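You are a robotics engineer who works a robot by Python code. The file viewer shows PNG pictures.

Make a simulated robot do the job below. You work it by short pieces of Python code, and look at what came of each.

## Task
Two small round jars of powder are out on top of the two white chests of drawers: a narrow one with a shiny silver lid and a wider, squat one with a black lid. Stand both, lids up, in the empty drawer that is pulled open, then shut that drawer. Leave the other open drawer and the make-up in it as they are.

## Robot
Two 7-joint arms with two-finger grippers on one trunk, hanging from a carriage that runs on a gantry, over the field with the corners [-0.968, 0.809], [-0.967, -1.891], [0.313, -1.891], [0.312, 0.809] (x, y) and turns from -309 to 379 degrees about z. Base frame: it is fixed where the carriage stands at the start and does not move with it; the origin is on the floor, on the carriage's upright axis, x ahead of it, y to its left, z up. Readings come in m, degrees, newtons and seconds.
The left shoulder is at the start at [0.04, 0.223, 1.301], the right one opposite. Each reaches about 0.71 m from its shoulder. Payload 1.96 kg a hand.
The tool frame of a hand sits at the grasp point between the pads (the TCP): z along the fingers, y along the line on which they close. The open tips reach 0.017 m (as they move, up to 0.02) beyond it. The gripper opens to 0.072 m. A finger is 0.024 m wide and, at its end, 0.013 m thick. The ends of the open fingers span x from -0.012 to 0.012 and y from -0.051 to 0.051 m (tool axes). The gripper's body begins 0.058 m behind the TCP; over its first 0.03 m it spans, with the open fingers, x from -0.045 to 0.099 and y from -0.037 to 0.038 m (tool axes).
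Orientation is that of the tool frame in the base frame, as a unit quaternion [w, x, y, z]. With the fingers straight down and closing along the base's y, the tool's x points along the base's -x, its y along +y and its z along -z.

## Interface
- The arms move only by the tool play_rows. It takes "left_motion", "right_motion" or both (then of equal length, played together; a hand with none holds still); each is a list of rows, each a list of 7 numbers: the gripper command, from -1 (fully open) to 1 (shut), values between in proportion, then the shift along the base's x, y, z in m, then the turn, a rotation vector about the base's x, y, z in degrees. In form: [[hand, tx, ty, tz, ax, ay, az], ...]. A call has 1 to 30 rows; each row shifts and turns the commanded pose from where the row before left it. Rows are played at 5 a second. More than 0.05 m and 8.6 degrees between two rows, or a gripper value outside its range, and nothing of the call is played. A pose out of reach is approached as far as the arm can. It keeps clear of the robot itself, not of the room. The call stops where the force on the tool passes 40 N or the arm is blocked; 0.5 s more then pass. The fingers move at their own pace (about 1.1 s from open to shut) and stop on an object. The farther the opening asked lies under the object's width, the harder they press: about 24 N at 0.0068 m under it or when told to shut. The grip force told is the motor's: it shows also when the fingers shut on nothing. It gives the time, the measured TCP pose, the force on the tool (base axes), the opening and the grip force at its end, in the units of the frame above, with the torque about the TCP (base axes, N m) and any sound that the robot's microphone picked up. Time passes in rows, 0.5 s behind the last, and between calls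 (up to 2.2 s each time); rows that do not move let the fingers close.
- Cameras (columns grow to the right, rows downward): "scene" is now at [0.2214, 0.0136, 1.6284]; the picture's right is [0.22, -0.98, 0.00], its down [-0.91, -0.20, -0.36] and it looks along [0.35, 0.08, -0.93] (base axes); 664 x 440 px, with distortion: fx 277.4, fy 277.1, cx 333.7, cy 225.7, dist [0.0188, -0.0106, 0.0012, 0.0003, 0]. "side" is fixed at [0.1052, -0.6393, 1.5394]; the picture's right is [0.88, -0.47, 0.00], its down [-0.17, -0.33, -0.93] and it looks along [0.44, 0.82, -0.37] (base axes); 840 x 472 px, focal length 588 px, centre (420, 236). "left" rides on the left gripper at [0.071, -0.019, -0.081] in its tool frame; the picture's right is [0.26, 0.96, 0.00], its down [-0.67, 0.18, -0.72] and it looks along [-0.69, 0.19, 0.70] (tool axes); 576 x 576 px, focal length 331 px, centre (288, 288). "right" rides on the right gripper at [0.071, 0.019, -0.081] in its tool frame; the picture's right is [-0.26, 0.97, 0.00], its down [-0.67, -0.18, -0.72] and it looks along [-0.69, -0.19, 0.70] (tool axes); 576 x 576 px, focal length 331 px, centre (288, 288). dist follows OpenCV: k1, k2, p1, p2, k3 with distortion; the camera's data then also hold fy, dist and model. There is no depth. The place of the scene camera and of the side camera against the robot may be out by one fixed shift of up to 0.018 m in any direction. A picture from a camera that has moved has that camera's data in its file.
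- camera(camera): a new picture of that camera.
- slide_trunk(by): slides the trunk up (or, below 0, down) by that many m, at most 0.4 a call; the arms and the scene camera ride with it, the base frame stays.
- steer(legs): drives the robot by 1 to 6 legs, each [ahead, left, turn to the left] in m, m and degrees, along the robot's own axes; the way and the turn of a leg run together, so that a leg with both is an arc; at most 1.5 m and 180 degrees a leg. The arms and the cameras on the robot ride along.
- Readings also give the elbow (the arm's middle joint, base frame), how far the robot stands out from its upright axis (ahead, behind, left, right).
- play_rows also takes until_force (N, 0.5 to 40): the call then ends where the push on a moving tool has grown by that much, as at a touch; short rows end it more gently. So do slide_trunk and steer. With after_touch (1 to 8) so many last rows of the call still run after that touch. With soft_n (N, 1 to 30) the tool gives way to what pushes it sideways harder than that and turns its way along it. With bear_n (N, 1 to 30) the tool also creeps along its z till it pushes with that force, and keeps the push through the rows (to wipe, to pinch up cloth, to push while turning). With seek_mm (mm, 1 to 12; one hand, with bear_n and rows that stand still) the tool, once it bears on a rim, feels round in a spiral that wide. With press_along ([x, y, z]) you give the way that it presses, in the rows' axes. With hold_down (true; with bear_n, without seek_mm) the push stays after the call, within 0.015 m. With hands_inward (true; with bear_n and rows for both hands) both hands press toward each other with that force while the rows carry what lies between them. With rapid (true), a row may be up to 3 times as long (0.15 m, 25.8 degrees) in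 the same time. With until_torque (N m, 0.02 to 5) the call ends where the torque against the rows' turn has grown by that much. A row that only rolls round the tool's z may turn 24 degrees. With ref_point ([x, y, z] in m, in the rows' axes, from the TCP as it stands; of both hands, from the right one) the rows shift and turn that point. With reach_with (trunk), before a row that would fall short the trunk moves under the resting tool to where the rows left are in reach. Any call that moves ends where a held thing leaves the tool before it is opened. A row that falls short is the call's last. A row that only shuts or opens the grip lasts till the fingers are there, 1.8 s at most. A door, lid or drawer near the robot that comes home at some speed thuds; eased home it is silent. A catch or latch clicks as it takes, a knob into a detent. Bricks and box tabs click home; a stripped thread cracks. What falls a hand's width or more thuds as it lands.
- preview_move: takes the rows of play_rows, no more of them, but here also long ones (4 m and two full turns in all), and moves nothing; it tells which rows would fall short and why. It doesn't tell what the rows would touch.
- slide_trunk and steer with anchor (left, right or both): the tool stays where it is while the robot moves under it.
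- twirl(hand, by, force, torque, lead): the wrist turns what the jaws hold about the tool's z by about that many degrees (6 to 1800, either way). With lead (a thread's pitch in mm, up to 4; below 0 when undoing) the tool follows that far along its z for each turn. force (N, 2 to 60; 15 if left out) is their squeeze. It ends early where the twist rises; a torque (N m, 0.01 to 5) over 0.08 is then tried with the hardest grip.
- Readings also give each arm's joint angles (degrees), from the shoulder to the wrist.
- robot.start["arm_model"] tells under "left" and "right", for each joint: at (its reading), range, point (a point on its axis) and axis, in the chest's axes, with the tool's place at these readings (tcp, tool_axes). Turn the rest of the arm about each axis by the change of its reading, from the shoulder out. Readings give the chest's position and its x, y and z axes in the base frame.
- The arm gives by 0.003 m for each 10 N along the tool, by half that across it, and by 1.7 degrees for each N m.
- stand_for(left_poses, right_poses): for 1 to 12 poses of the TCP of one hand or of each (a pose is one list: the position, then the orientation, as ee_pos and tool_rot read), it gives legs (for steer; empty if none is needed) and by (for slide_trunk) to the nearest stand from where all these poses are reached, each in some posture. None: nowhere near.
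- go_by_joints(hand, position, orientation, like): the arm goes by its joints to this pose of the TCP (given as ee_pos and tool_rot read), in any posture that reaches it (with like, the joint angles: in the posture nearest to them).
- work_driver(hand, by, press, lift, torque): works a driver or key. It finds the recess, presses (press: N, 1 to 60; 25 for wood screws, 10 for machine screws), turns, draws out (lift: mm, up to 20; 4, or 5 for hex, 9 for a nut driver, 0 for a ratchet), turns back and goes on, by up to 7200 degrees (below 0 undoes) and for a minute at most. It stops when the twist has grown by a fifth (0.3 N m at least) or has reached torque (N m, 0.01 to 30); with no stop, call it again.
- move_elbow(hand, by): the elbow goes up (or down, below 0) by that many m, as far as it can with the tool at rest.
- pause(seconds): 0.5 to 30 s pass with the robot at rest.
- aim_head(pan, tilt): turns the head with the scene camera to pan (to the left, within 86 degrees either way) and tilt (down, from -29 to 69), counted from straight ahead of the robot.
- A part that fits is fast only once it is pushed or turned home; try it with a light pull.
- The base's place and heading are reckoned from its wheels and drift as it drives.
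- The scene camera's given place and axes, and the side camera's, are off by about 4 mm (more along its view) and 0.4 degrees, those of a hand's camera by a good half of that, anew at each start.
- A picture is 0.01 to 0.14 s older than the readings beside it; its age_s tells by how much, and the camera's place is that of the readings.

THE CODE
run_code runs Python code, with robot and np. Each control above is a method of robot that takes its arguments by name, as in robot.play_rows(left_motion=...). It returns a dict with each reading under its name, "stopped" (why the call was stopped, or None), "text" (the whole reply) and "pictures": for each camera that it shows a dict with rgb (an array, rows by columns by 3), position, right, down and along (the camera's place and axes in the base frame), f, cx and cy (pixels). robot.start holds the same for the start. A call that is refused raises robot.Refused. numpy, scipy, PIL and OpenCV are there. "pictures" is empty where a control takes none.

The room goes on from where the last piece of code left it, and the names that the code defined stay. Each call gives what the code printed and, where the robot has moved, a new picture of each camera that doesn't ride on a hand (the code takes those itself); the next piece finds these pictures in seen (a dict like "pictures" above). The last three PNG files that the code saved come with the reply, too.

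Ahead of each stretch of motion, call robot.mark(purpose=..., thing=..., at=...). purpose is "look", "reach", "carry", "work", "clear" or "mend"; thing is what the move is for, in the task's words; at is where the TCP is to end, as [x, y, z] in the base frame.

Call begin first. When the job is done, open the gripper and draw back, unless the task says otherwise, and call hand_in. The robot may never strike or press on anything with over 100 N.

Request:
begin()

```text
The code runs in /workdir/runs/start0.
clock: 0.0
left_ee_pos: [0.4379, 0.2597, 1.4449]
left_tool_rot: [0.001, 0.001, 1.0, 0.0]
left_ft_force: [0.4, -0.1, 0.1]
left_moment: [0.0, -0.01, -0.01]
left_gripper_width: 0.072
left_grip_force: 0.2
left_joint angles: [153.5, 2.9, -4.4, 48.9, -2.4, -104.5, -2.9]
left_elbow: [0.1828, 0.2393, 1.5243]
right_ee_pos: [0.4119, -0.1138, 1.364]
right_tool_rot: [0.0, 0.0, 1.0, -0.001]
right_ft_force: [-0.4, 0.3, 0.1]
right_moment: [0.0, -0.02, 0.0]
right_gripper_width: 0.0718
right_grip_force: 0.2
right_joint angles: [157.5, -6.8, 25.4, 70.7, 45.0, -84.7, -18.9]
right_elbow: [0.1597, -0.1791, 1.5294]
trunk travel left (down, up): [-0.704, 0.136]
robot x, y, heading: [-0.0021, -0.0027, -0.2]
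stands out: [0.482, 0.094, 0.311, 0.279]
chest position: [0.0001, -0.001, 1.3019]
chest axes: [[1.0, 0.0, 0.0], [0.0, 1.0, 0.0], [0.0, 0.0, 1.0]]
head pan, tilt: [12.5, 68.8]
at 0 s; pictures: scene, side
```

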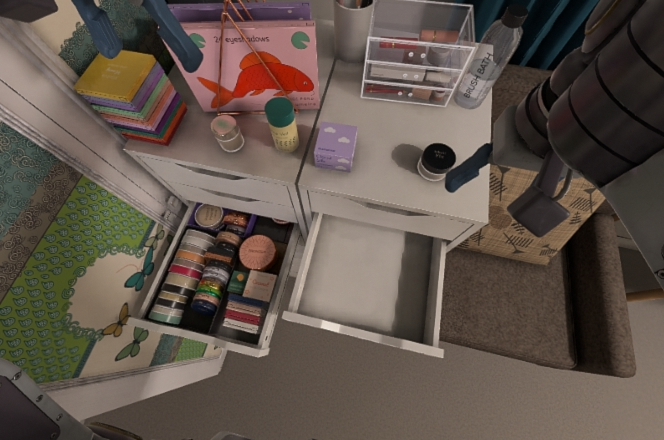

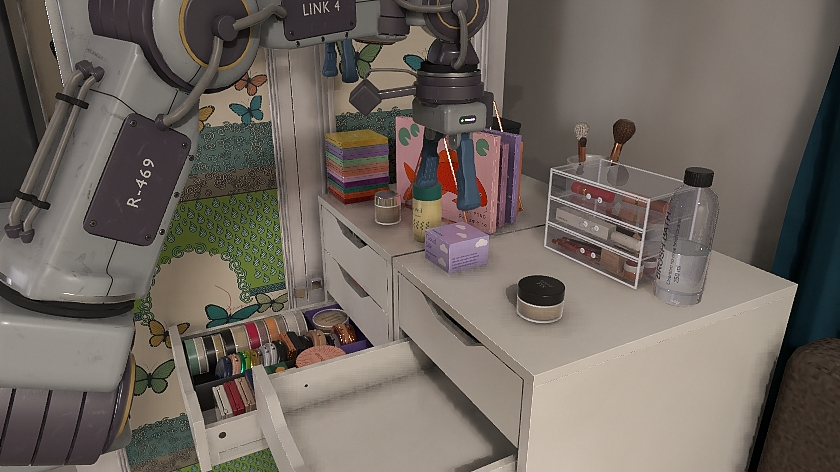

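```python
import numpy as np, cv2
from PIL import Image
print(robot.start.keys())
print(robot.start['text'])
P={}
for c in ['scene','side','left','right']:
    r=robot.camera(camera=c)
    P[c]=r['pictures'][c]
    print(c,{k:v for k,v in P[c].items() if k!='rgb'})
Image.fromarray(P['scene']['rgb']).resize((1992,1320),Image.LANCZOS).save('scene.png')
Image.fromarray(P['side']['rgb']).resize((1680,944),Image.LANCZOS).save('side.png')
Image.fromarray(np.hstack([P['left']['rgb'],P['right']['rgb']])).resize((1728,864),Image.LANCZOS).save('hands.png')
print(robot.start['arm_model'])
```

```text
dict_keys(['stopped', 'text', 'clock', 'left_ee_pos', 'left_tool_rot', 'left_ft_force', 'left_moment', 'left_gripper_width', 'left_grip_force', 'left_joint angles', 'left_elbow', 'right_ee_pos', 'right_tool_rot', 'right_ft_force', 'right_moment', 'right_gripper_width', 'right_grip_force', 'right_joint angles', 'right_elbow', 'trunk travel left (down, up)', 'robot x, y, heading', 'stands out', 'chest position', 'chest axes', 'head pan, tilt', 'pictures', 'arm_model'])
clock: 0.0
left_ee_pos: [0.4379, 0.2597, 1.4449]
left_tool_rot: [0.001, 0.001, 1.0, 0.0]
left_ft_force: [0.4, -0.1, 0.1]
left_moment: [0.0, -0.01, -0.01]
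left_gripper_width: 0.072
left_grip_force: 0.2
left_joint angles: [153.5, 2.9, -4.4, 48.9, -2.4, -104.5, -2.9]
left_elbow: [0.1828, 0.2393, 1.5243]
right_ee_pos: [0.4119, -0.1138, 1.364]
right_tool_rot: [0.0, 0.0, 1.0, -0.001]
right_ft_force: [-0.4, 0.3, 0.1]
right_moment: [0.0, -0.02, 0.0]
right_gripper_width: 0.0718
right_grip_force: 0.2
right_joint angles: [157.5, -6.8, 25.4, 70.7, 45.0, -84.7, -18.9]
right_elbow: [0.1597, -0.1791, 1.5294]
trunk travel left (down, up): [-0.704, 0.136]
robot x, y, heading: [-0.0021, -0.0027, -0.2]
stands out: [0.482, 0.094, 0.311, 0.279]
chest position: [0.0001, -0.001, 1.3019]
chest axes: [[1.0, 0.0, 0.0], [0.0, 1.0, 0.0], [0.0, 0.0, 1.0]]
head pan, tilt: [12.5, 68.8]
scene {'position': array([0.2214, 0.0136, 1.6284]), 'right': array([ 0.2162, -0.9764,  0.    ]), 'down': array([-0.91  , -0.2015, -0.3624]), 'along': array([ 0.3538,  0.0783, -0.932 ]), 'f': 277.4, 'cx': 333.7, 'cy': 225.7, 'fy': 277.1, 'dist': array([ 0.0188, -0.0106,  0.0012,  0.0003,  0.    ]), 'model': 'radial', 'age_s': 0.016}
side {'position': array([ 0.1052, -0.6393,  1.5394]), 'right': array([ 0.8831, -0.4692,  0.    ]), 'down': array([-0.1746, -0.3286, -0.9282]), 'along': array([ 0.4355,  0.8197, -0.3721]), 'f': 588.2, 'cx': 420.0, 'cy': 236.0, 'age_s': 0.086}
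left {'position': array([0.3648, 0.2411, 1.5255]), 'right': array([-2.613e-01,  9.652e-01,  9.000e-04]), 'down': array([0.6745, 0.182 , 0.7155]), 'along': array([ 0.6905,  0.1876, -0.6986]), 'f': 331.1, 'cx': 288.0, 'cy': 288.0, 'age_s': 0.046}
right {'position': array([ 0.3408, -0.0939,  1.4454]), 'right': array([ 2.619e-01,  9.651e-01, -4.000e-04]), 'down': array([ 0.6748, -0.1828,  0.715 ]), 'along': array([ 0.69  , -0.1875, -0.6991]), 'f': 331.1, 'cx': 288.0, 'cy': 288.0, 'age_s': 0.031}
{'left': {'at': [153.54, 2.89, -4.45, 48.88, -2.41, -104.54, -2.92], 'range': [[-66.0, 170.0], [-23.0, 147.0], [-147.0, 147.0], [2.0, 144.0], [-84.0, 84.0], [-115.0, 115.0], [-172.0, 172.0]], 'point': [[0.04, 0.1579, 0.0], [0.04, 0.2227, 0.0], [0.0748, 0.2266, 0.0699], [0.1807, 0.238, 0.2206], [0.3703, 0.2563, 0.2986], [0.4374, 0.2597, 0.316], [0.4374, 0.2597, 0.261]], 'axis': [[0.0, -1.0, 0.0], [-0.8953, 0.0, 0.4455], [-0.4449, -0.0504, -0.8941], [-0.0918, 0.9957, -0.0105], [-0.2506, -0.0129, 0.968], [0.0512, -0.9987, -0.0001], [0.0001, -0.0001, 1.0]], 'slides': [False, False, False, False, False, False, False], 'tcp': [0.4374, 0.2597, 0.143], 'tool_axes': [[-1.0, -0.0001, 0.0001], [-0.0001, 1.0, 0.0001], [-0.0001, 0.0001, -1.0]]}, 'right': {'at': [157.55, -6.77, 25.42, 70.68, 44.98, -84.67, -18.87], 'range': [[-66.0, 170.0], [-23.0, 147.0], [-147.0, 147.0], [2.0, 144.0], [-84.0, 84.0], [-115.0, 115.0], [-172.0, 172.0]], 'point': [[0.04, -0.1579, 0.0], [0.04, -0.2227, 0.0], [0.0697, -0.2135, 0.0718], [0.1615, -0.1801, 0.2283], [0.3465, -0.0909, 0.2425], [0.4119, -0.1133, 0.236], [0.4119, -0.1133, 0.181]], 'axis': [[0.0, -1.0, 0.0], [0.9242, 0.0, -0.3819], [0.3793, 0.1179, 0.9177], [-0.4374, 0.8969, 0.0655], [-0.0882, 0.0297, -0.9957], [-0.3231, -0.9464, 0.0003], [-0.0002, -0.0003, -1.0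]], 'slides': [False, False, False, False, False, False, False], 'tcp': [0.4118, -0.1133, 0.063], 'tool_axes': [[-1.0, -0.0003, 0.0002], [-0.0003, 1.0, -0.0003], [-0.0002, -0.0003, -1.0]]}}
at 0 s; pictures: scene.png, side.png, hands.png
```

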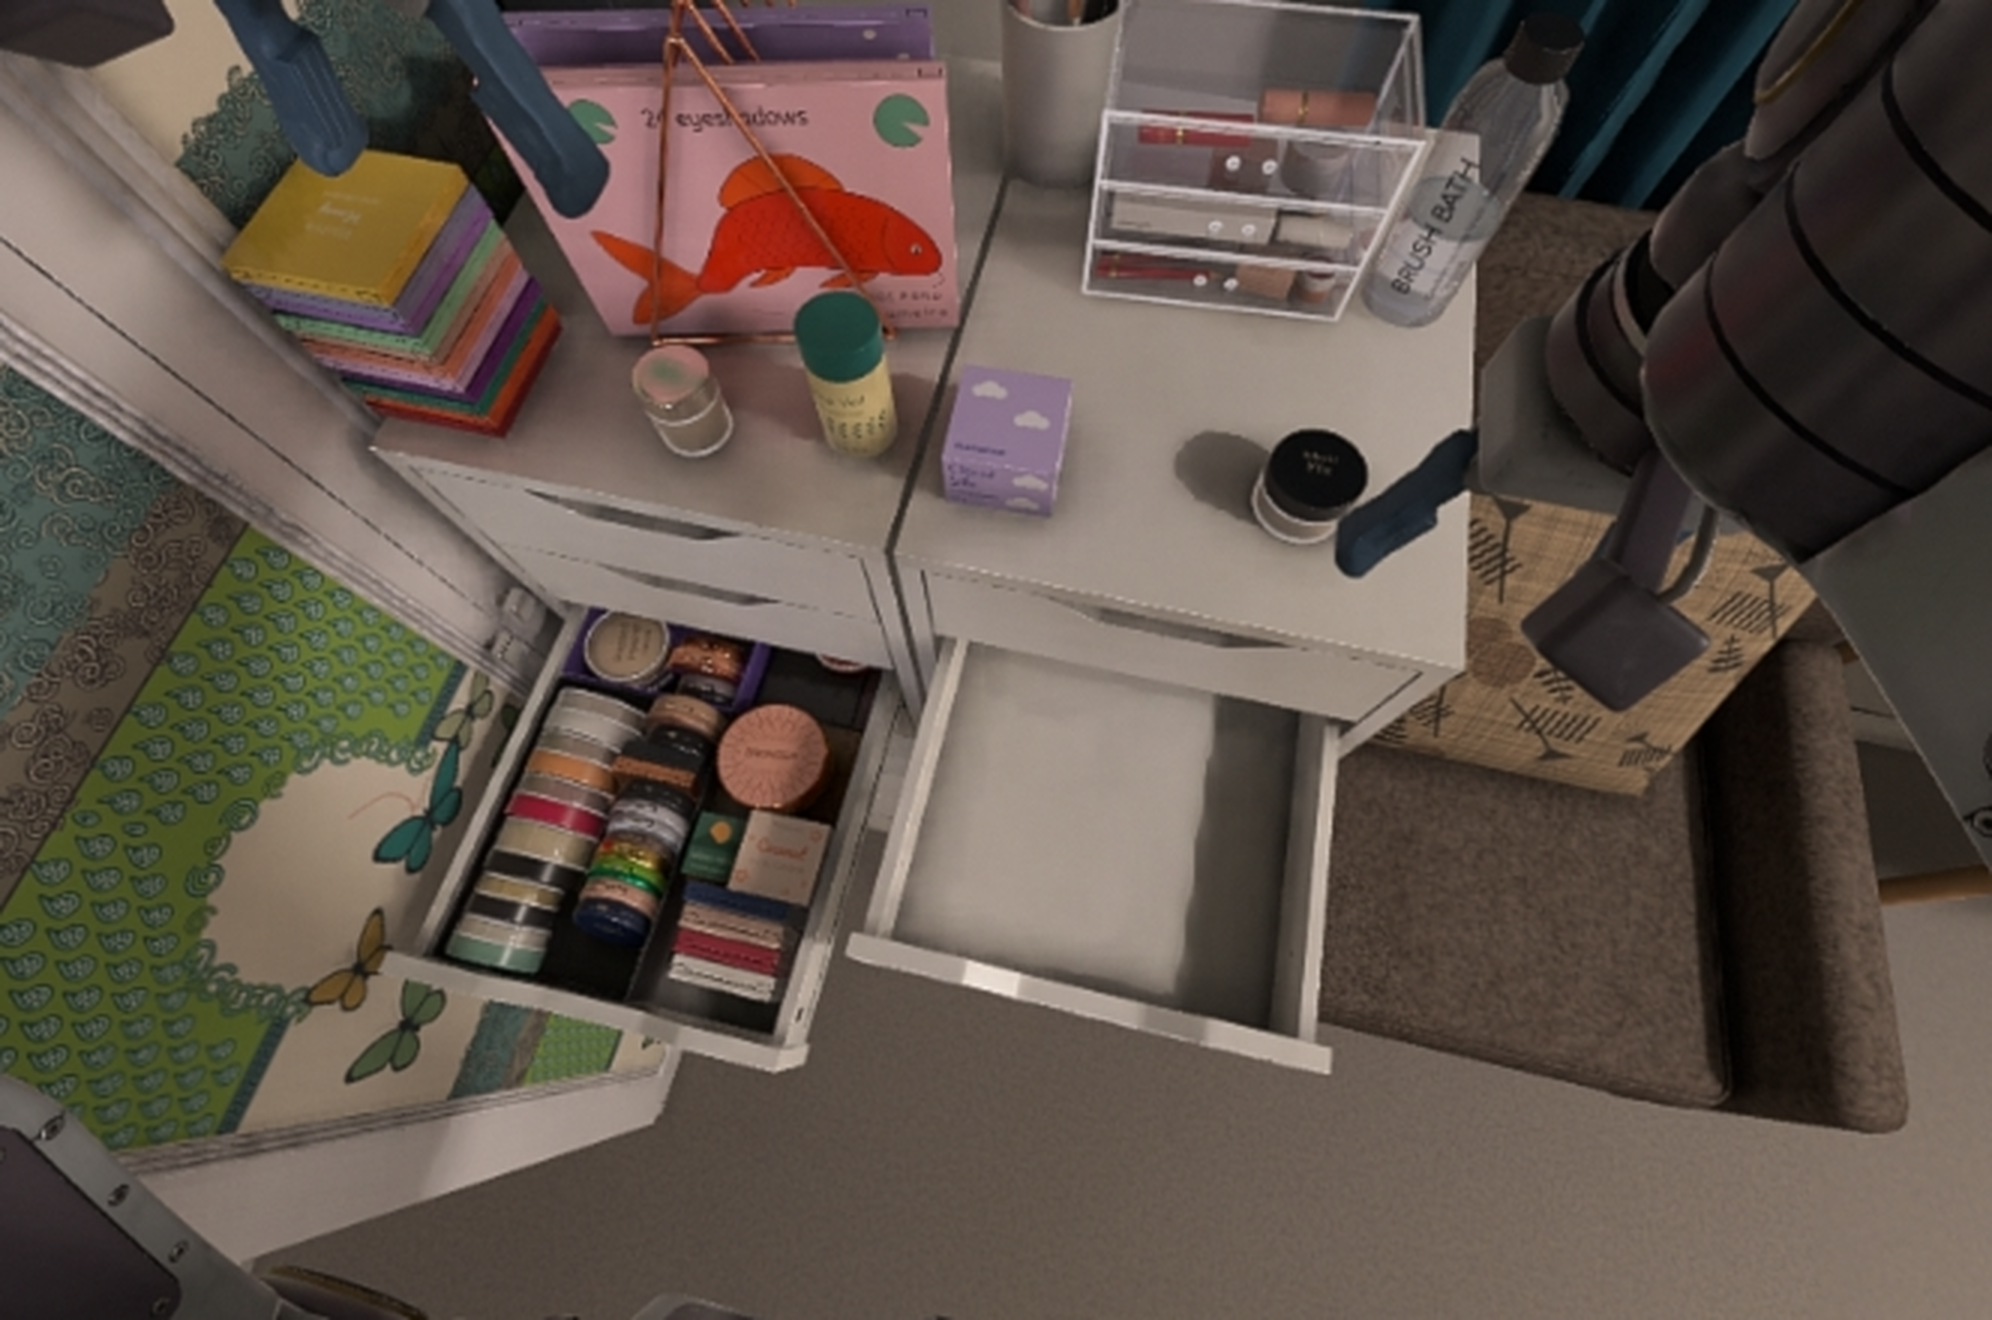

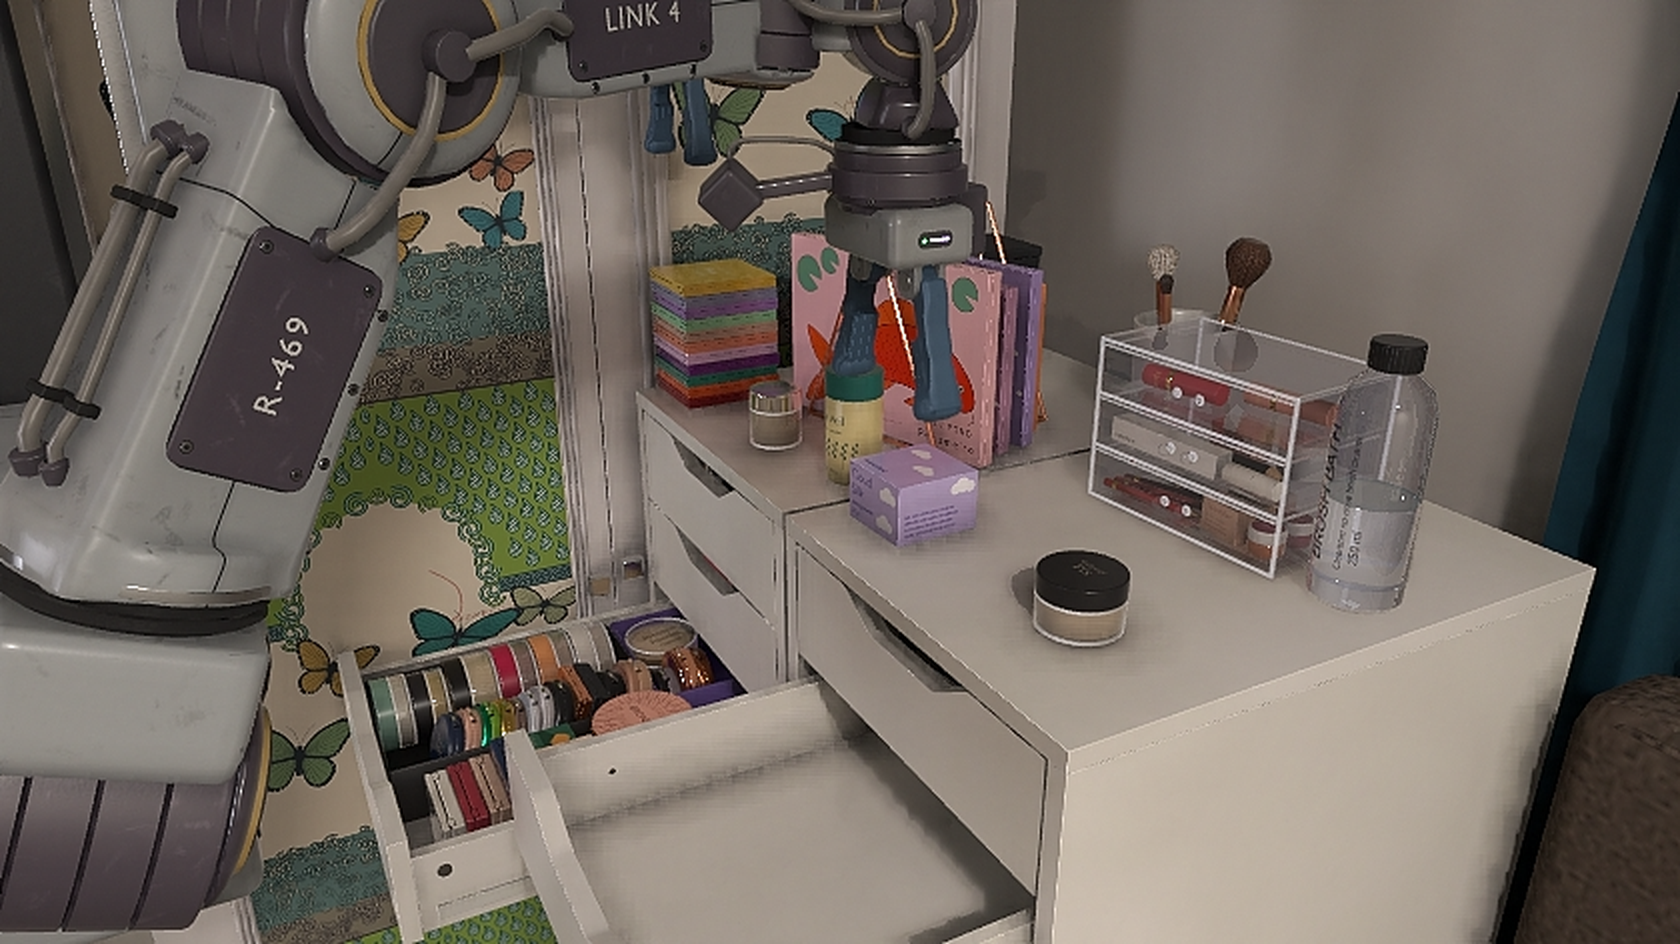

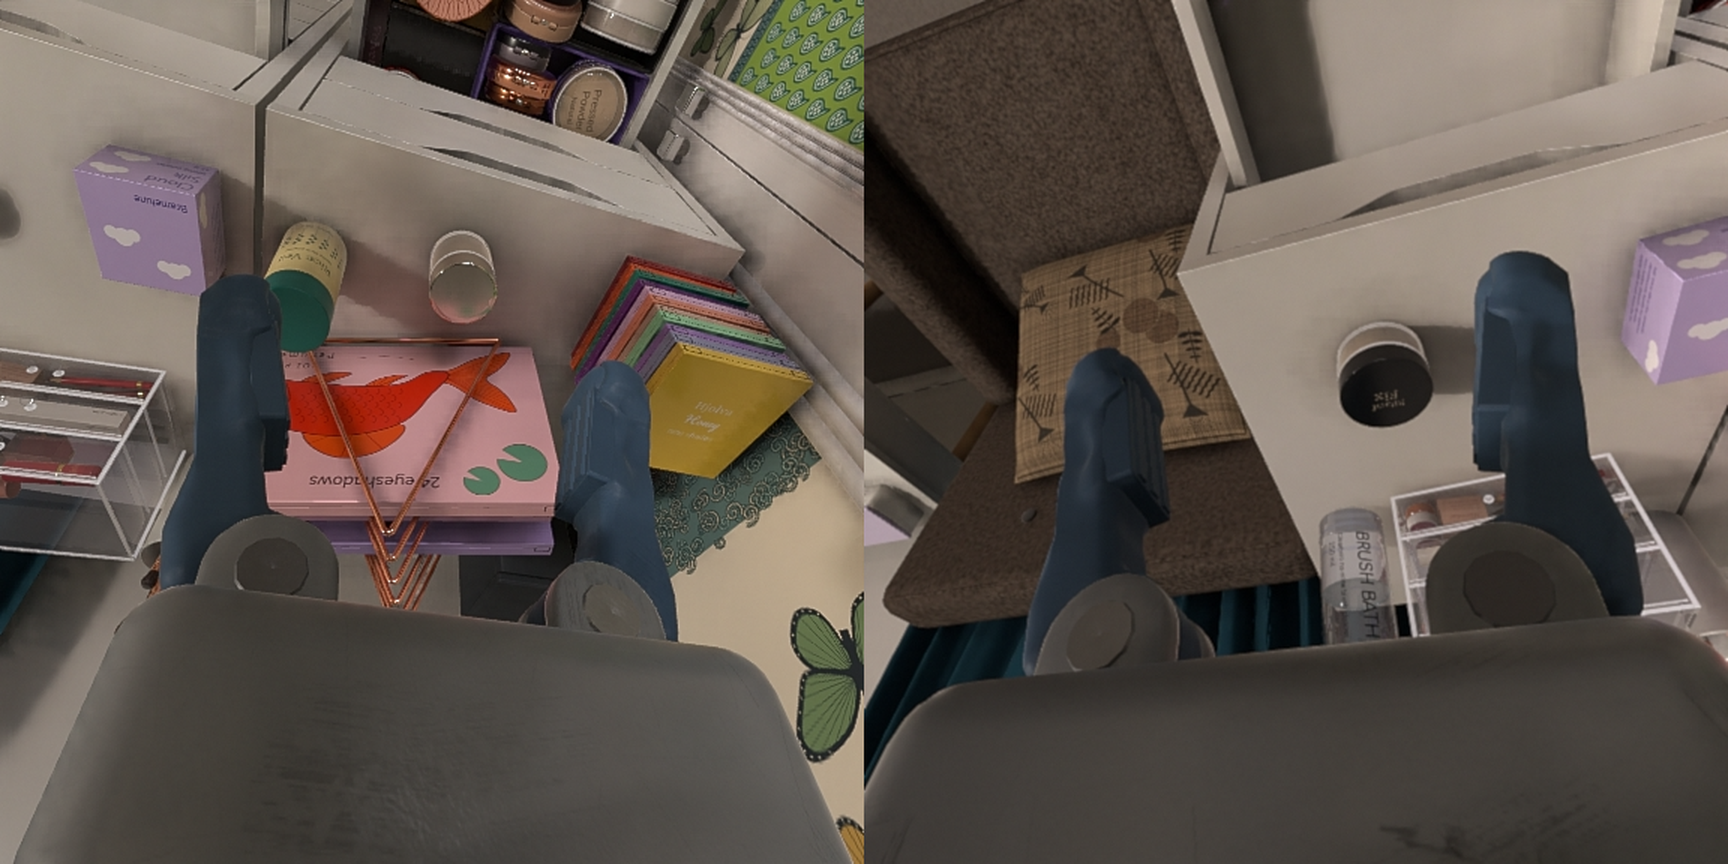

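```python
from scipy.spatial.transform import Rotation as Rot
def ray(p,u,v):
    if 'dist' in p:
        K=np.array([[p['f'],0,p['cx']],[0,p['fy'],p['cy']],[0,0,1]])
        x,y=cv2.undistortPoints(np.array([[[u,v]]],float),K,np.array(p['dist']))[0,0]
    else:
        x,y=(u-p['cx'])/p['f'],(v-p['cy'])/p['f']
    d=x*np.array(p['right'])+y*np.array(p['down'])+np.array(p['along'])
    return np.array(p['position']),d/np.linalg.norm(d)
def proj(p,X):
    X=np.atleast_2d(X)-p['position']
    c=np.stack([X@p['right'],X@p['down'],X@p['along']],1)
    if 'dist' in p:
        K=np.array([[p['f'],0,p['cx']],[0,p['fy'],p['cy']],[0,0,1]])
        return cv2.projectPoints(c,np.zeros(3),np.zeros(3),K,np.array(p['dist']))[0][:,0]
    return c[:,:2]/c[:,2:]*p['f']+[p['cx'],p['cy']]
def tri(obs):
    A=np.zeros((3,3));b=np.zeros(3);R=[]
    for p,u,v in obs:
        o,d=ray(p,u,v);M=np.eye(3)-np.outer(d,d);A+=M;b+=M@o;R.append((o,M))
    X=np.linalg.solve(A,b)
    return X.round(4),[round(float(np.linalg.norm(M@(X-o))),4) for o,M in R]
def onz(p,u,v,z):
    o,d=ray(p,u,v);return (o+d*(z-o[2])/d[2]).round(4)
def crop(p,u0,v0,w,h,s,pts=None,step=10):
    im=p['rgb'][v0:v0+h,u0:u0+w]
    im=cv2.resize(im,None,fx=s,fy=s,interpolation=cv2.INTER_CUBIC).copy()
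    for u in range((u0//step+1)*step,u0+w,step):
        x=int((u-u0+.5)*s);cv2.line(im,(x,0),(x,8),(255,255,0),1);cv2.putText(im,str(u),(x-12,20),0,.38,(255,255,0),1)
    for v in range((v0//step+1)*step,v0+h,step):
        y=int((v-v0+.5)*s);cv2.line(im,(0,y),(8,y),(255,255,0),1);cv2.putText(im,str(v),(10,y+4),0,.38,(255,255,0),1)
    if pts is not None:
        for u,v in proj(p,pts):
            if abs(u)<5000 and abs(v)<5000: cv2.circle(im,(int((u-u0+.5)*s),int((v-v0+.5)*s)),1,(0,255,0),-1)
    return im
def save(n,im): Image.fromarray(im).save(n)
save('a.png',np.vstack([np.hstack([crop(P['scene'],400,125,70,70,8),crop(P['side'],505,265,70,70,8),crop(P['right'],305,208,80,80,7)]),
 np.hstack([crop(P['scene'],195,100,70,70,8),crop(P['side'],355,175,70,70,8),crop(P['left'],270,145,80,80,7)])]))
S,D,L,R=P['scene'],P['side'],P['left'],P['right']
f3=lambda u,v:((u+.5)/3-.5,(v+.5)/3-.5)
f2=lambda u,v:((u+.5)/2-.5,(v+.5)/2-.5)
fl=lambda u,v:((u+.5)/1.5-.5,(v+.5)/1.5-.5)
fr=lambda u,v:((u-864+.5)/1.5-.5,(v+.5)/1.5-.5)
print('R chest front right',tri([(S,*f3(1464,668)),(D,*f2(1069,753)),(R,*fr(1179,273))]))
print('R chest front left',tri([(S,*f3(895,553)),(D,*f2(789,515)),(L,*fl(254,104))]))
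print('L chest front left',tri([(S,*f3(371,447)),(D,*f2(638,391)),(L,*fl(745,249))]))
print('R chest back right',tri([(S,*f3(1479,134)),(D,*f2(1595,568))]))
print('black lid',tri([(S,*f3(1319,466)),(D,*f2(1083,570)),(R,*fr(1387,393))]))
print('silver lid',tri([(S,*f3(672,371)),(D,*f2(773,388)),(L,*fl(464,293))]))
print('drawer front left top',tri([(S,*f3(850,945)),(D,*f2(515,733))]))
```

```text
R chest front right (array([ 0.4716, -0.2147,  1.1521]), [0.0068, 0.0023, 0.0076])
R chest front left (array([0.4746, 0.1469, 1.1509]), [0.0057, 0.0036, 0.005])
L chest front left (array([0.4746, 0.518 , 1.1527]), [0.0051, 0.0015, 0.0052])
R chest back right (array([ 0.9449, -0.2206,  1.1582]), [0.0007, 0.0007])
black lid (array([ 0.5669, -0.1027,  1.1954]), [0.008, 0.0028, 0.0099])
silver lid (array([0.5392, 0.3065, 1.2054]), [0.0074, 0.0026, 0.0055])
drawer front left top (array([0.236 , 0.1213, 1.0385]), [0.0015, 0.0015])
at 0 s; pictures: a.png
```

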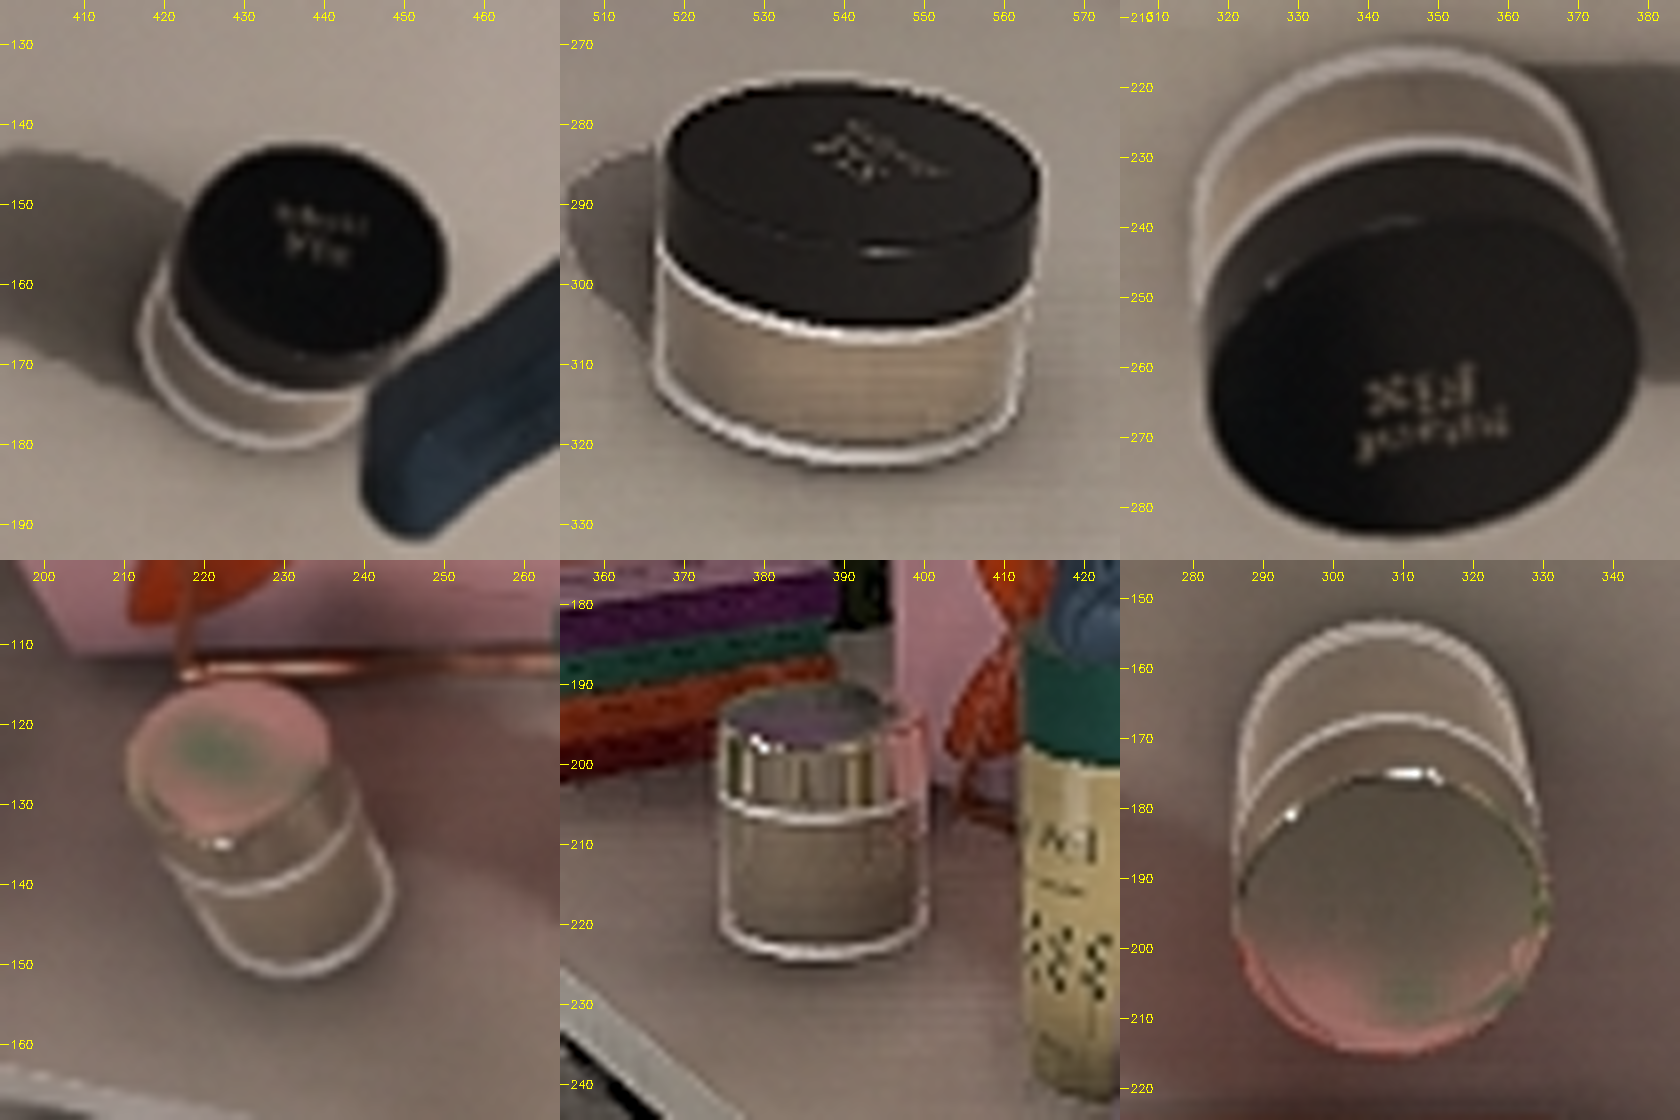

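```python
from scipy.optimize import least_squares
obs={
'RFR':[('S',*f3(1464,668)),('D',*f2(1069,753)),('R',*fr(1179,273))],
'RFL':[('S',*f3(895,553)),('D',*f2(789,515)),('L',*fl(254,104))],
'LFL':[('S',*f3(371,447)),('D',*f2(638,391)),('L',*fl(745,249))],
'RBR':[('S',*f3(1479,134)),('D',*f2(1595,568))],
'black':[('S',439.2,155.7),('D',541.2,284.9),('R',348,261.3)],
'silver':[('S',223,124.3),('D',386.6,194.2),('L',308.5,194.8)],
'boxFLtop':[('S',*f3(943,458)),('D',*f2(851,462)),('L',*fl(198,195))],
'boxFRtop':[('S',*f3(1061,473)),('D',*f2(897,486)),('L',*fl(74,169)),('R',*fr(1681,276))],
'boxBRtop':[('S',*f3(1072,378)),('D',*f2(978,472)),('L',*fl(102,279)),('R',*fr(1657,384))],
'acrFLtop':[('S',*f3(1107,111)),('D',*f2(1101,338)),('L',*fl(125,439))],
'acrFLbot':[('S',*f3(1086,292)),('D',*f2(1089,493)),('L',*fl(165,372)),('R',*fr(1609,455))],
'acrFRbot':[('S',*f3(1338,320)),('D',*f2(1274,576)),('R',*fr(1393,497))],
'yelFL':[('S',*f3(223,265)),('D',*f2(651,268)),('L',*fl(812,380))],
'yelFR':[('S',*f3(381,291)),('D',*f2(684,283)),('L',*fl(685,350))],
}
cams={'S':S,'D':D,'L':L,'R':R}
def adj(p,t,w):
    q=dict(p);r=Rot.from_rotvec(w);q['position']=p['position']+t
    for k in['right','down','along']:q[k]=r.apply(p[k])
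    return q
names=list(obs)
X0=np.array([tri([(cams[c],u,v) for c,u,v in obs[n]])[0] for n in names])
def unpack(x):
    sh=x[:3];C={}
    for i,c in enumerate('SDLR'):
        t=x[3+6*i:6+6*i]+(sh if c in'SD' else 0);C[c]=adj(cams[c],t,x[6+6*i:9+6*i])
    return C,x[27:].reshape(-1,3)
def res(x):
    C,X=unpack(x);r=list(x[:3]/0.012)
    for i,c in enumerate('SDLR'):
        k=1 if c in'SD' else .55
        r+=list(x[3+6*i:6+6*i]/(0.003*k))+list(x[6+6*i:9+6*i]/(np.radians(.3)*k))
    for n,Xn in zip(names,X):
        for c,u,v in obs[n]: r+=list((proj(C[c],Xn)[0]-[u,v])/0.6)
    z=[X[names.index(n),2] for n in['RFR','RFL','LFL','RBR']]
    r+=list((np.array(z)-np.mean(z))/0.0005)
    return np.array(r)
sol=least_squares(res,np.r_[np.zeros(27),X0.ravel()],loss='soft_l1',x_scale=0.001)
C,X=unpack(sol.x)
np.set_printoptions(precision=4,suppress=True)
print(sol.x[:3]);print(sol.x[3:27].reshape(4,6))
for n,Xn in zip(names,X): print(n,Xn,[(c,(proj(C[c],Xn)[0]-[u,v]).round(1)) for c,u,v in obs[n]])
save('a.png',crop(S,270,190,200,180,8))
save('b.png',crop(D,235,320,300,152,6))
```

```text
[-0.0001  0.0164  0.0012]
[[-0.0004 -0.0001  0.0003 -0.0033 -0.0004  0.0041]
 [ 0.0004  0.0007 -0.0002 -0.0006 -0.0001  0.0011]
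 [-0.0025  0.0001  0.0016  0.0001 -0.0011 -0.0016]
 [ 0.0025 -0.0003 -0.0016 -0.0017  0.0037 -0.0017]]
RFR [ 0.4683 -0.2042  1.1591] [('S', array([0.3, 0.2])), ('D', array([-0.1, -0.2])), ('R', array([0. , 0.1]))]
RFL [0.469  0.1536 1.1595] [('S', array([ 0.7, -0. ])), ('D', array([-0.8,  0.5])), ('L', array([0.1, 0.2]))]
LFL [0.4692 0.5197 1.1593] [('S', array([ 0.2, -0.1])), ('D', array([-0.3, -0.1])), ('L', array([-0. ,  0.1]))]
RBR [ 0.9459 -0.2027  1.1593] [('S', array([-0.1,  0.1])), ('D', array([ 0.1, -0. ]))]
black [ 0.5625 -0.0942  1.1992] [('S', array([0.2, 0.2])), ('D', array([0.1, 0. ])), ('R', array([0.2, 0. ]))]
silver [0.5318 0.3098 1.2129] [('S', array([0.5, 0.3])), ('D', array([ 0.5, -0.6])), ('L', array([ 0.3, -0.1]))]
boxFLtop [0.5145 0.1314 1.2053] [('S', array([0.1, 0.1])), ('D', array([ 0.1, -0.2])), ('L', array([ 0.1, -0. ]))]
boxFRtop [0.5162 0.0622 1.2084] [('S', array([-1.8,  0.5])), ('D', array([0.6, 0.8])), ('L', array([-0.1, -0.4])), ('R', array([0.3, 0.9]))]
boxBRtop [0.5884 0.0653 1.2102] [('S', array([ 0.6, -0.2])), ('D', array([-0.1, -2.4])), ('L', array([ 0.3, -0.1])), ('R', array([-0.2, -0.3]))]
acrFLtop [0.7191 0.089  1.2855] [('S', array([-6.7,  0.3])), ('D', array([-0.1,  2.1])), ('L', array([-0.5, 29.7]))]
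acrFLbot [0.71   0.0764 1.1627] [('S', array([-0.4, -0.6])), ('D', array([ 0.4, -1.2])), ('L', array([-0. , -0.1])), ('R', array([-0.2, -1.8]))]
acrFRbot [ 0.7262 -0.1065  1.1615] [('S', array([-0.1, -0.9])), ('D', array([-0.2,  0.2])), ('R', array([-0.3, -0. ]))]
yelFL [0.4938 0.5238 1.2861] [('S', array([ 0.3, -0.2])), ('D', array([ 0.1, -0. ])), ('L', array([ 0.2, -0.1]))]
yelFR [0.4933 0.4303 1.2885] [('S', array([-1. , -0.2])), ('D', array([-0.3,  0.4])), ('L', array([-0.4, -0. ]))]
at 0 s; pictures: a.png, b.png
```

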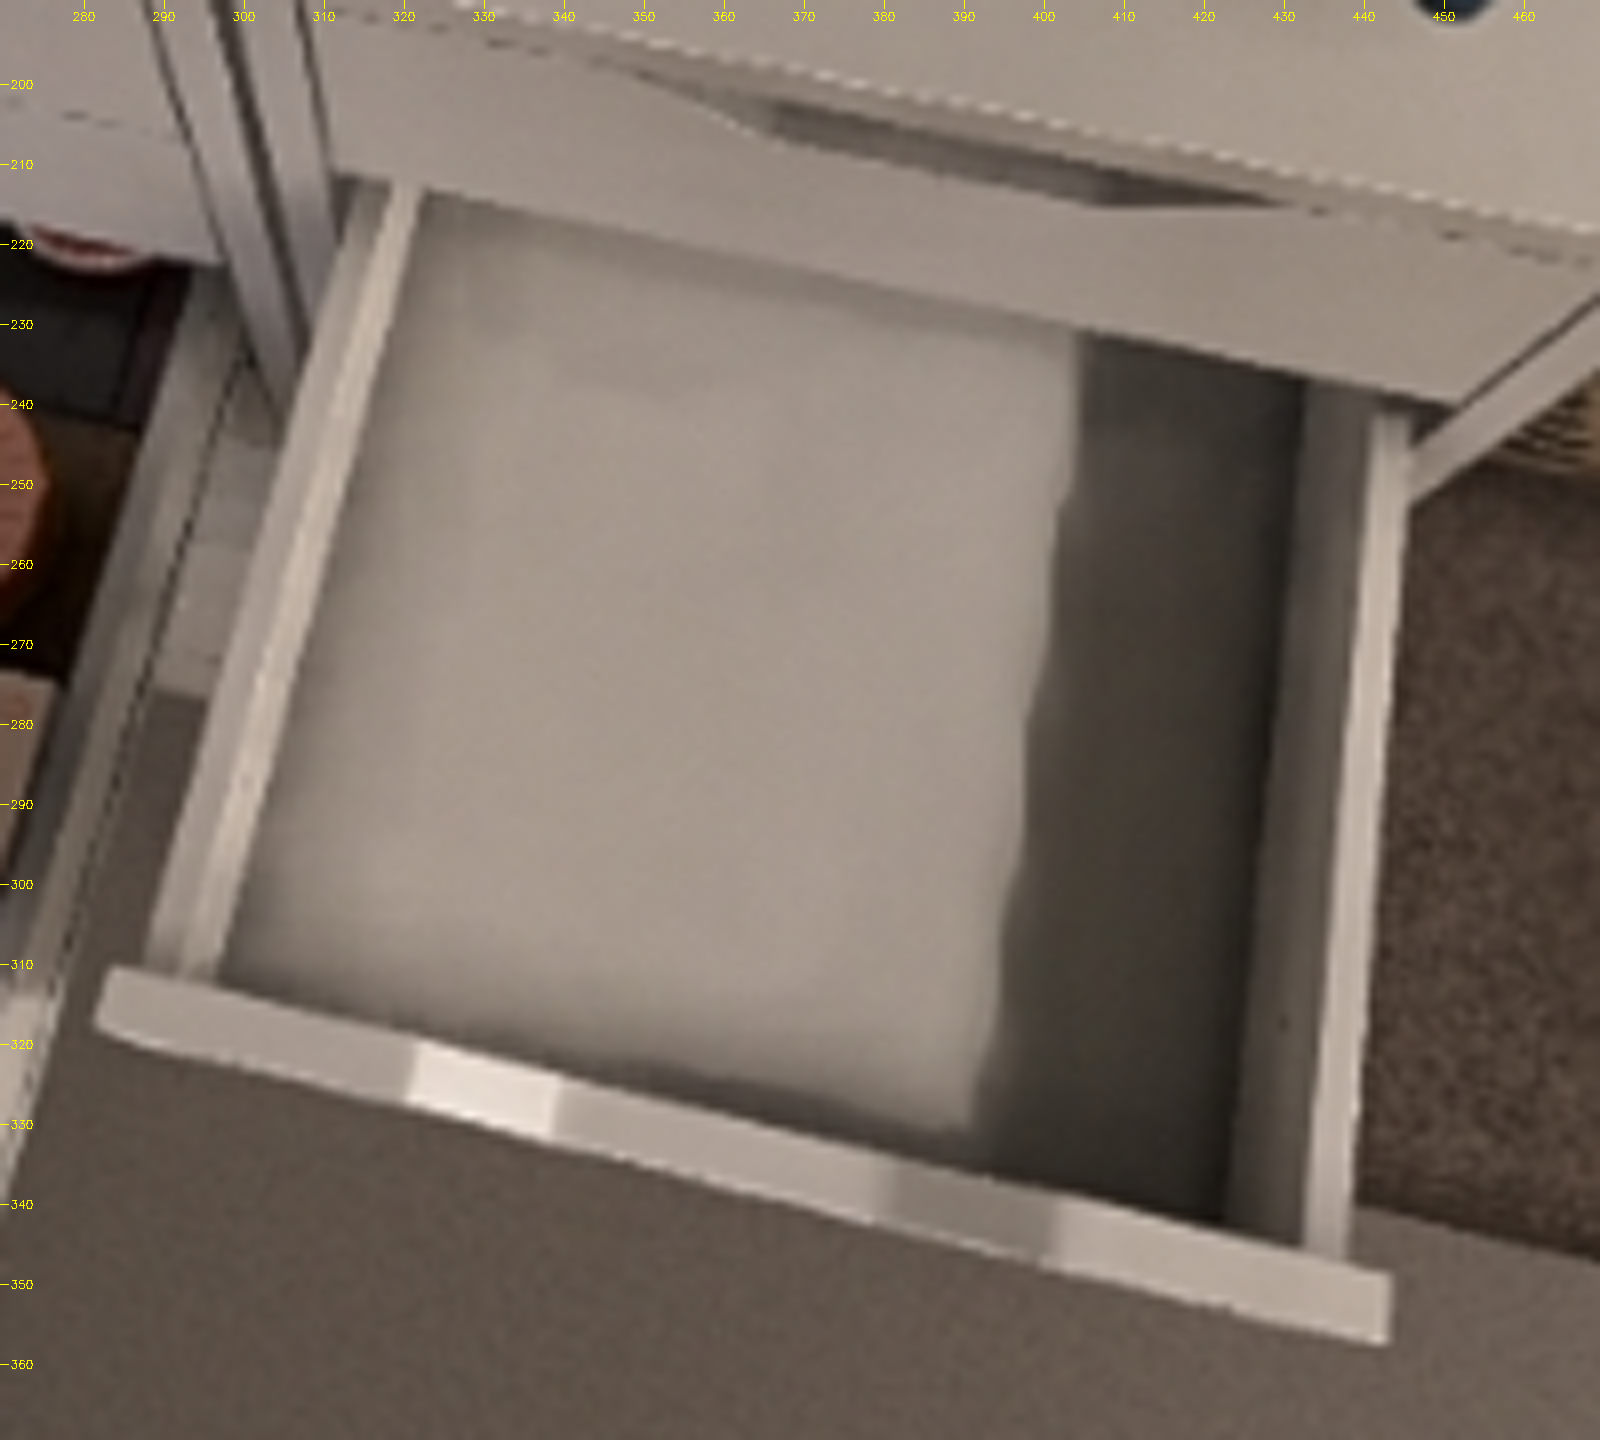

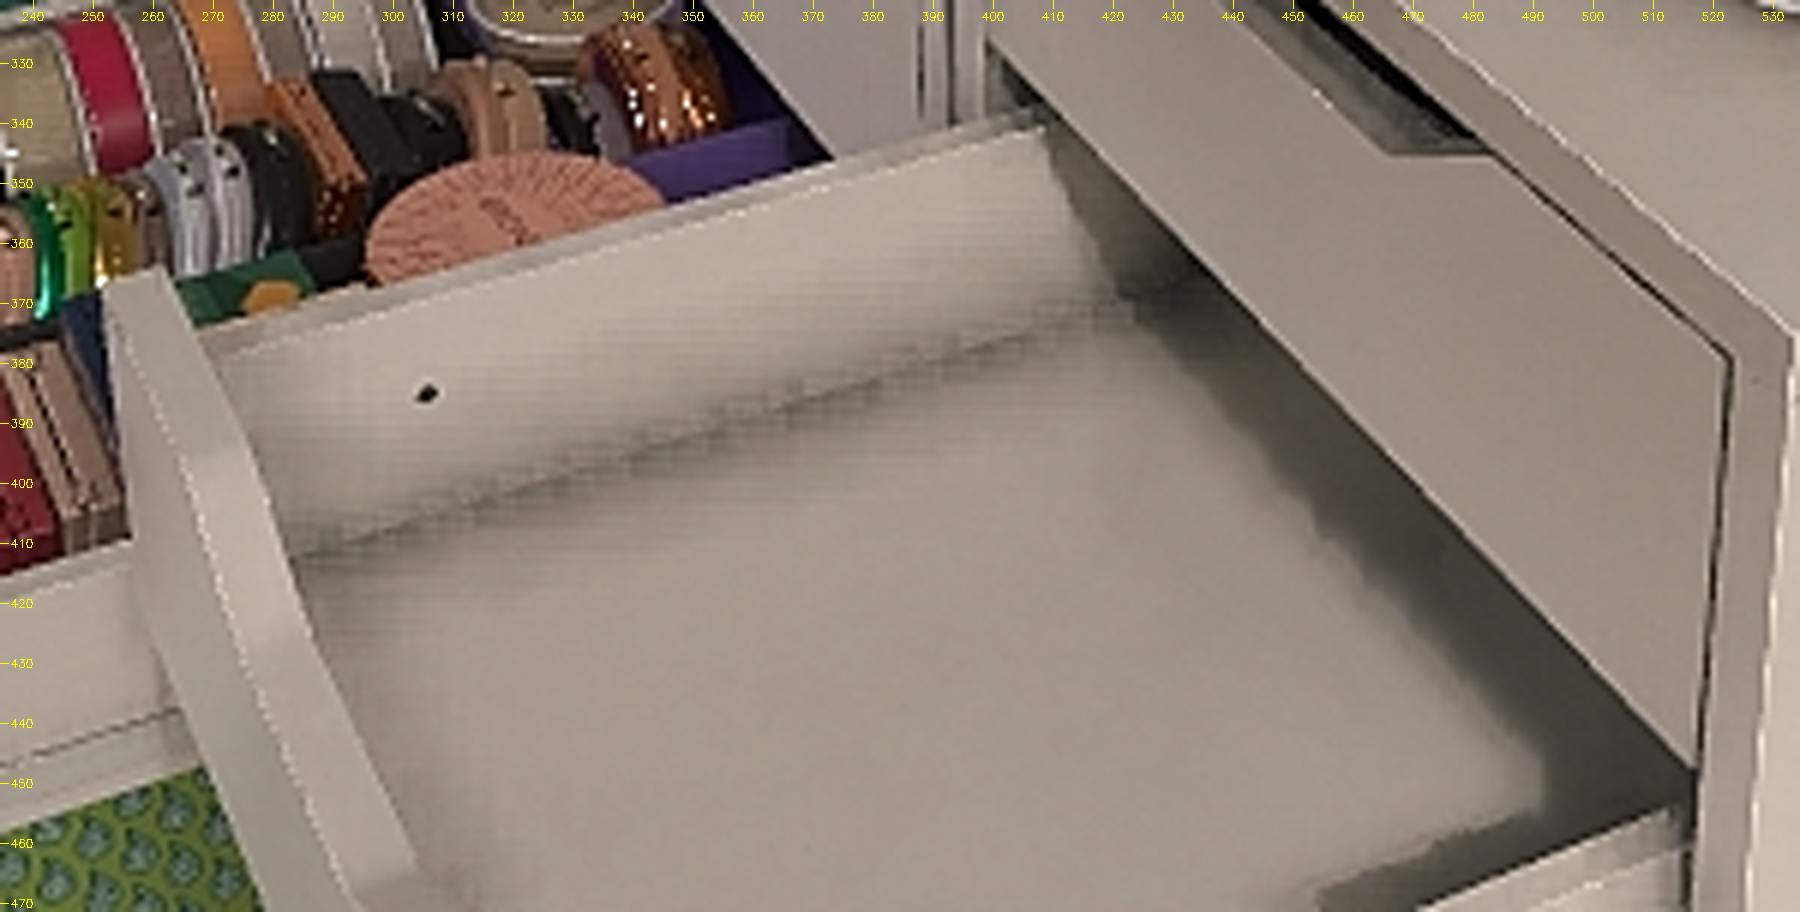

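```python
Sc,Dc,Lc,Rc=[C[c] for c in 'SDLR']
def onax(p,u,v,i,val):
    o,d=ray(p,u,v);return (o+d*(val-o[i])/d[i]).round(4)
print('front outer L',tri([(Sc,281.5,317.5),(Dc,252,367)]))
print('front inner L',tri([(Sc,283.5,310.2),(Dc,261.5,364)]))
print('notch L inner top',tri([(Sc,321.7,319.7),(Dc,276,392)]))
print('notch R inner top',tri([(Sc,402,339.7),(Dc,303.5,464)]))
print('upper drawer bottom R',tri([(Sc,452,240),(Dc,517.3,448.5)]))
print('upper drawer bottom L',tri([(Sc,311,211),(Dc,399,326)]))
z=1.04
print('front R',onz(Sc,443,357.5,z),onz(Sc,443.3,348.7,z))
for z in [1.01,1.02,1.03]:
    print(z,'left wall inner top',onz(Sc,322,213,z),onz(Sc,296,312,z),onz(Dc,408,341,z),onz(Dc,272,379,z))
    print(z,'right wall inner top',onz(Sc,441,242,z),onz(Sc,432.7,345,z),onz(Dc,513,454,z),onz(Dc,472,470,z))
for y in [0.105,0.11,0.115]:
    print('floor',onax(Dc,285,413,1,y),onax(Dc,400,377,1,y))
for y in [-0.16,-0.165]:
    print('floorR',onax(Sc,432.5,240,1,y),onax(Sc,422.7,340,1,y))
def circ(c,r,z,n=40):
    a=np.linspace(0,2*np.pi,n,endpoint=False);return np.stack([c[0]+r*np.cos(a),c[1]+r*np.sin(a),np.full(n,z)],1)
B=np.vstack([circ([.5625,-.0942],.030,1.1992),circ([.5625,-.0942],.030,1.1593)])
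V=np.vstack([circ([.5318,.3098],.0235,1.2129),circ([.5318,.3098],.0235,1.1593)])
save('a.png',np.vstack([np.hstack([crop(Sc,400,125,70,70,8,B),crop(Dc,505,265,70,70,8,B),crop(Rc,305,208,80,80,7,B)]),
 np.hstack([crop(Sc,195,100,70,70,8,V),crop(Dc,355,175,70,70,8,V),crop(Lc,270,145,80,80,7,V)])]))
print('green top',tri([(Sc,*f3(838,322)),(Lc,*fl(296,318))]))
print('palette top right',tri([(Sc,*f3(946,78)),(Dc,*f2(985,275))]))
print('palette top left',tri([(Sc,*f3(474,80)),(Dc,*f2(792,235)),(Lc,*fl(560,505))]))
print('palette bottom left',tri([(Sc,*f3(612,335)),(Lc,*fl(533,348))]))
print('wire top',tri([(Sc,*f3(674,40)),(Lc,*fl(390,531))]))
print('wire bottom left',tri([(Sc,*f3(655,343)),(Lc,*fl(498,341))]))
print('stack BR top',tri([(Sc,*f3(461,165)),(Lc,*fl(625,462))]), 'stack FR bottom',tri([(Sc,*f3(502,436)),(Lc,*fl(628,256))]))
print('bottle top',tri([(Sc,*f3(1552,35)),(Dc,*f2(1398,343))]))
print('other drawer front',tri([(Sc,*f3(380,965)),(Dc,*f2(340,655))]))
```

```text
front outer L (array([0.2286, 0.137 , 1.0408]), [0.0006, 0.0006])
front inner L (array([0.2428, 0.137 , 1.0415]), [0.0005, 0.0005])
notch L inner top (array([0.2425, 0.0569, 1.0445]), [0.001, 0.001])
notch R inner top (array([ 0.2366, -0.1011,  1.0539]), [0.0035, 0.0035])
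upper drawer bottom R (array([ 0.4684, -0.1851,  1.0442]), [0.0001, 0.0001])
upper drawer bottom L (array([0.4685, 0.1374, 1.0431]), [0.0007, 0.0007])
front R [ 0.2269 -0.1856  1.04  ] [ 0.2425 -0.1849  1.04  ]
1.01 left wall inner top [0.4824 0.116  1.01  ] [0.2457 0.1158 1.01  ] [0.4854 0.1372 1.01  ] [0.2562 0.1381 1.01  ]
1.01 right wall inner top [ 0.4721 -0.173   1.01  ] [ 0.2457 -0.1743  1.01  ] [ 0.4829 -0.1604  1.01  ] [ 0.4226 -0.1592  1.01  ]
1.02 left wall inner top [0.4782 0.1146 1.02  ] [0.2453 0.1144 1.02  ] [0.4782 0.1229 1.02  ] [0.2533 0.1238 1.02  ]
1.02 right wall inner top [ 0.468  -0.1697  1.02  ] [ 0.2453 -0.171   1.02  ] [ 0.4758 -0.1691  1.02  ] [ 0.4166 -0.1679  1.02  ]
1.03 left wall inner top [0.474  0.1133 1.03  ] [0.2449 0.113  1.03  ] [0.4711 0.1086 1.03  ] [0.2505 0.1094 1.03  ]
1.03 right wall inner top [ 0.464  -0.1664  1.03  ] [ 0.2449 -0.1677  1.03  ] [ 0.4687 -0.1778  1.03  ] [ 0.4107 -0.1767  1.03  ]
floor [0.263 0.105 0.968] [0.4541 0.105  0.9687]
floor [0.2641 0.11   0.9641] [0.4565 0.11   0.9647]
floor [0.2652 0.115  0.9601] [0.4589 0.115  0.9608]
floorR [ 0.4819 -0.16    0.987 ] [ 0.2516 -0.16    0.9876]
floorR [ 0.4888 -0.165   0.97  ] [ 0.2524 -0.165   0.9707]
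green top (array([0.5572, 0.2026, 1.2532]), [0.0017, 0.0017])
palette top right (array([0.6524, 0.157 , 1.3353]), [0.002, 0.002])
palette top left (array([0.5931, 0.3909, 1.3363]), [0.0031, 0.0042, 0.0022])
palette bottom left (array([0.596 , 0.3989, 1.1604]), [0.001, 0.001])
wire top (array([0.6163, 0.2833, 1.3603]), [0.0003, 0.0003])
wire bottom left (array([0.5954, 0.3653, 1.162 ]), [0.0015, 0.0015])
stack BR top (array([0.6628, 0.5112, 1.2185]), [0.0023, 0.0023]) stack FR bottom (array([0.4948, 0.4335, 1.1644]), [0.0011, 0.0011])
bottle top (array([ 0.7548, -0.1503,  1.3395]), [0.0002, 0.0002])
other drawer front (array([0.1425, 0.5072, 0.9375]), [0.0, 0.0])
at 0 s; pictures: a.png
```

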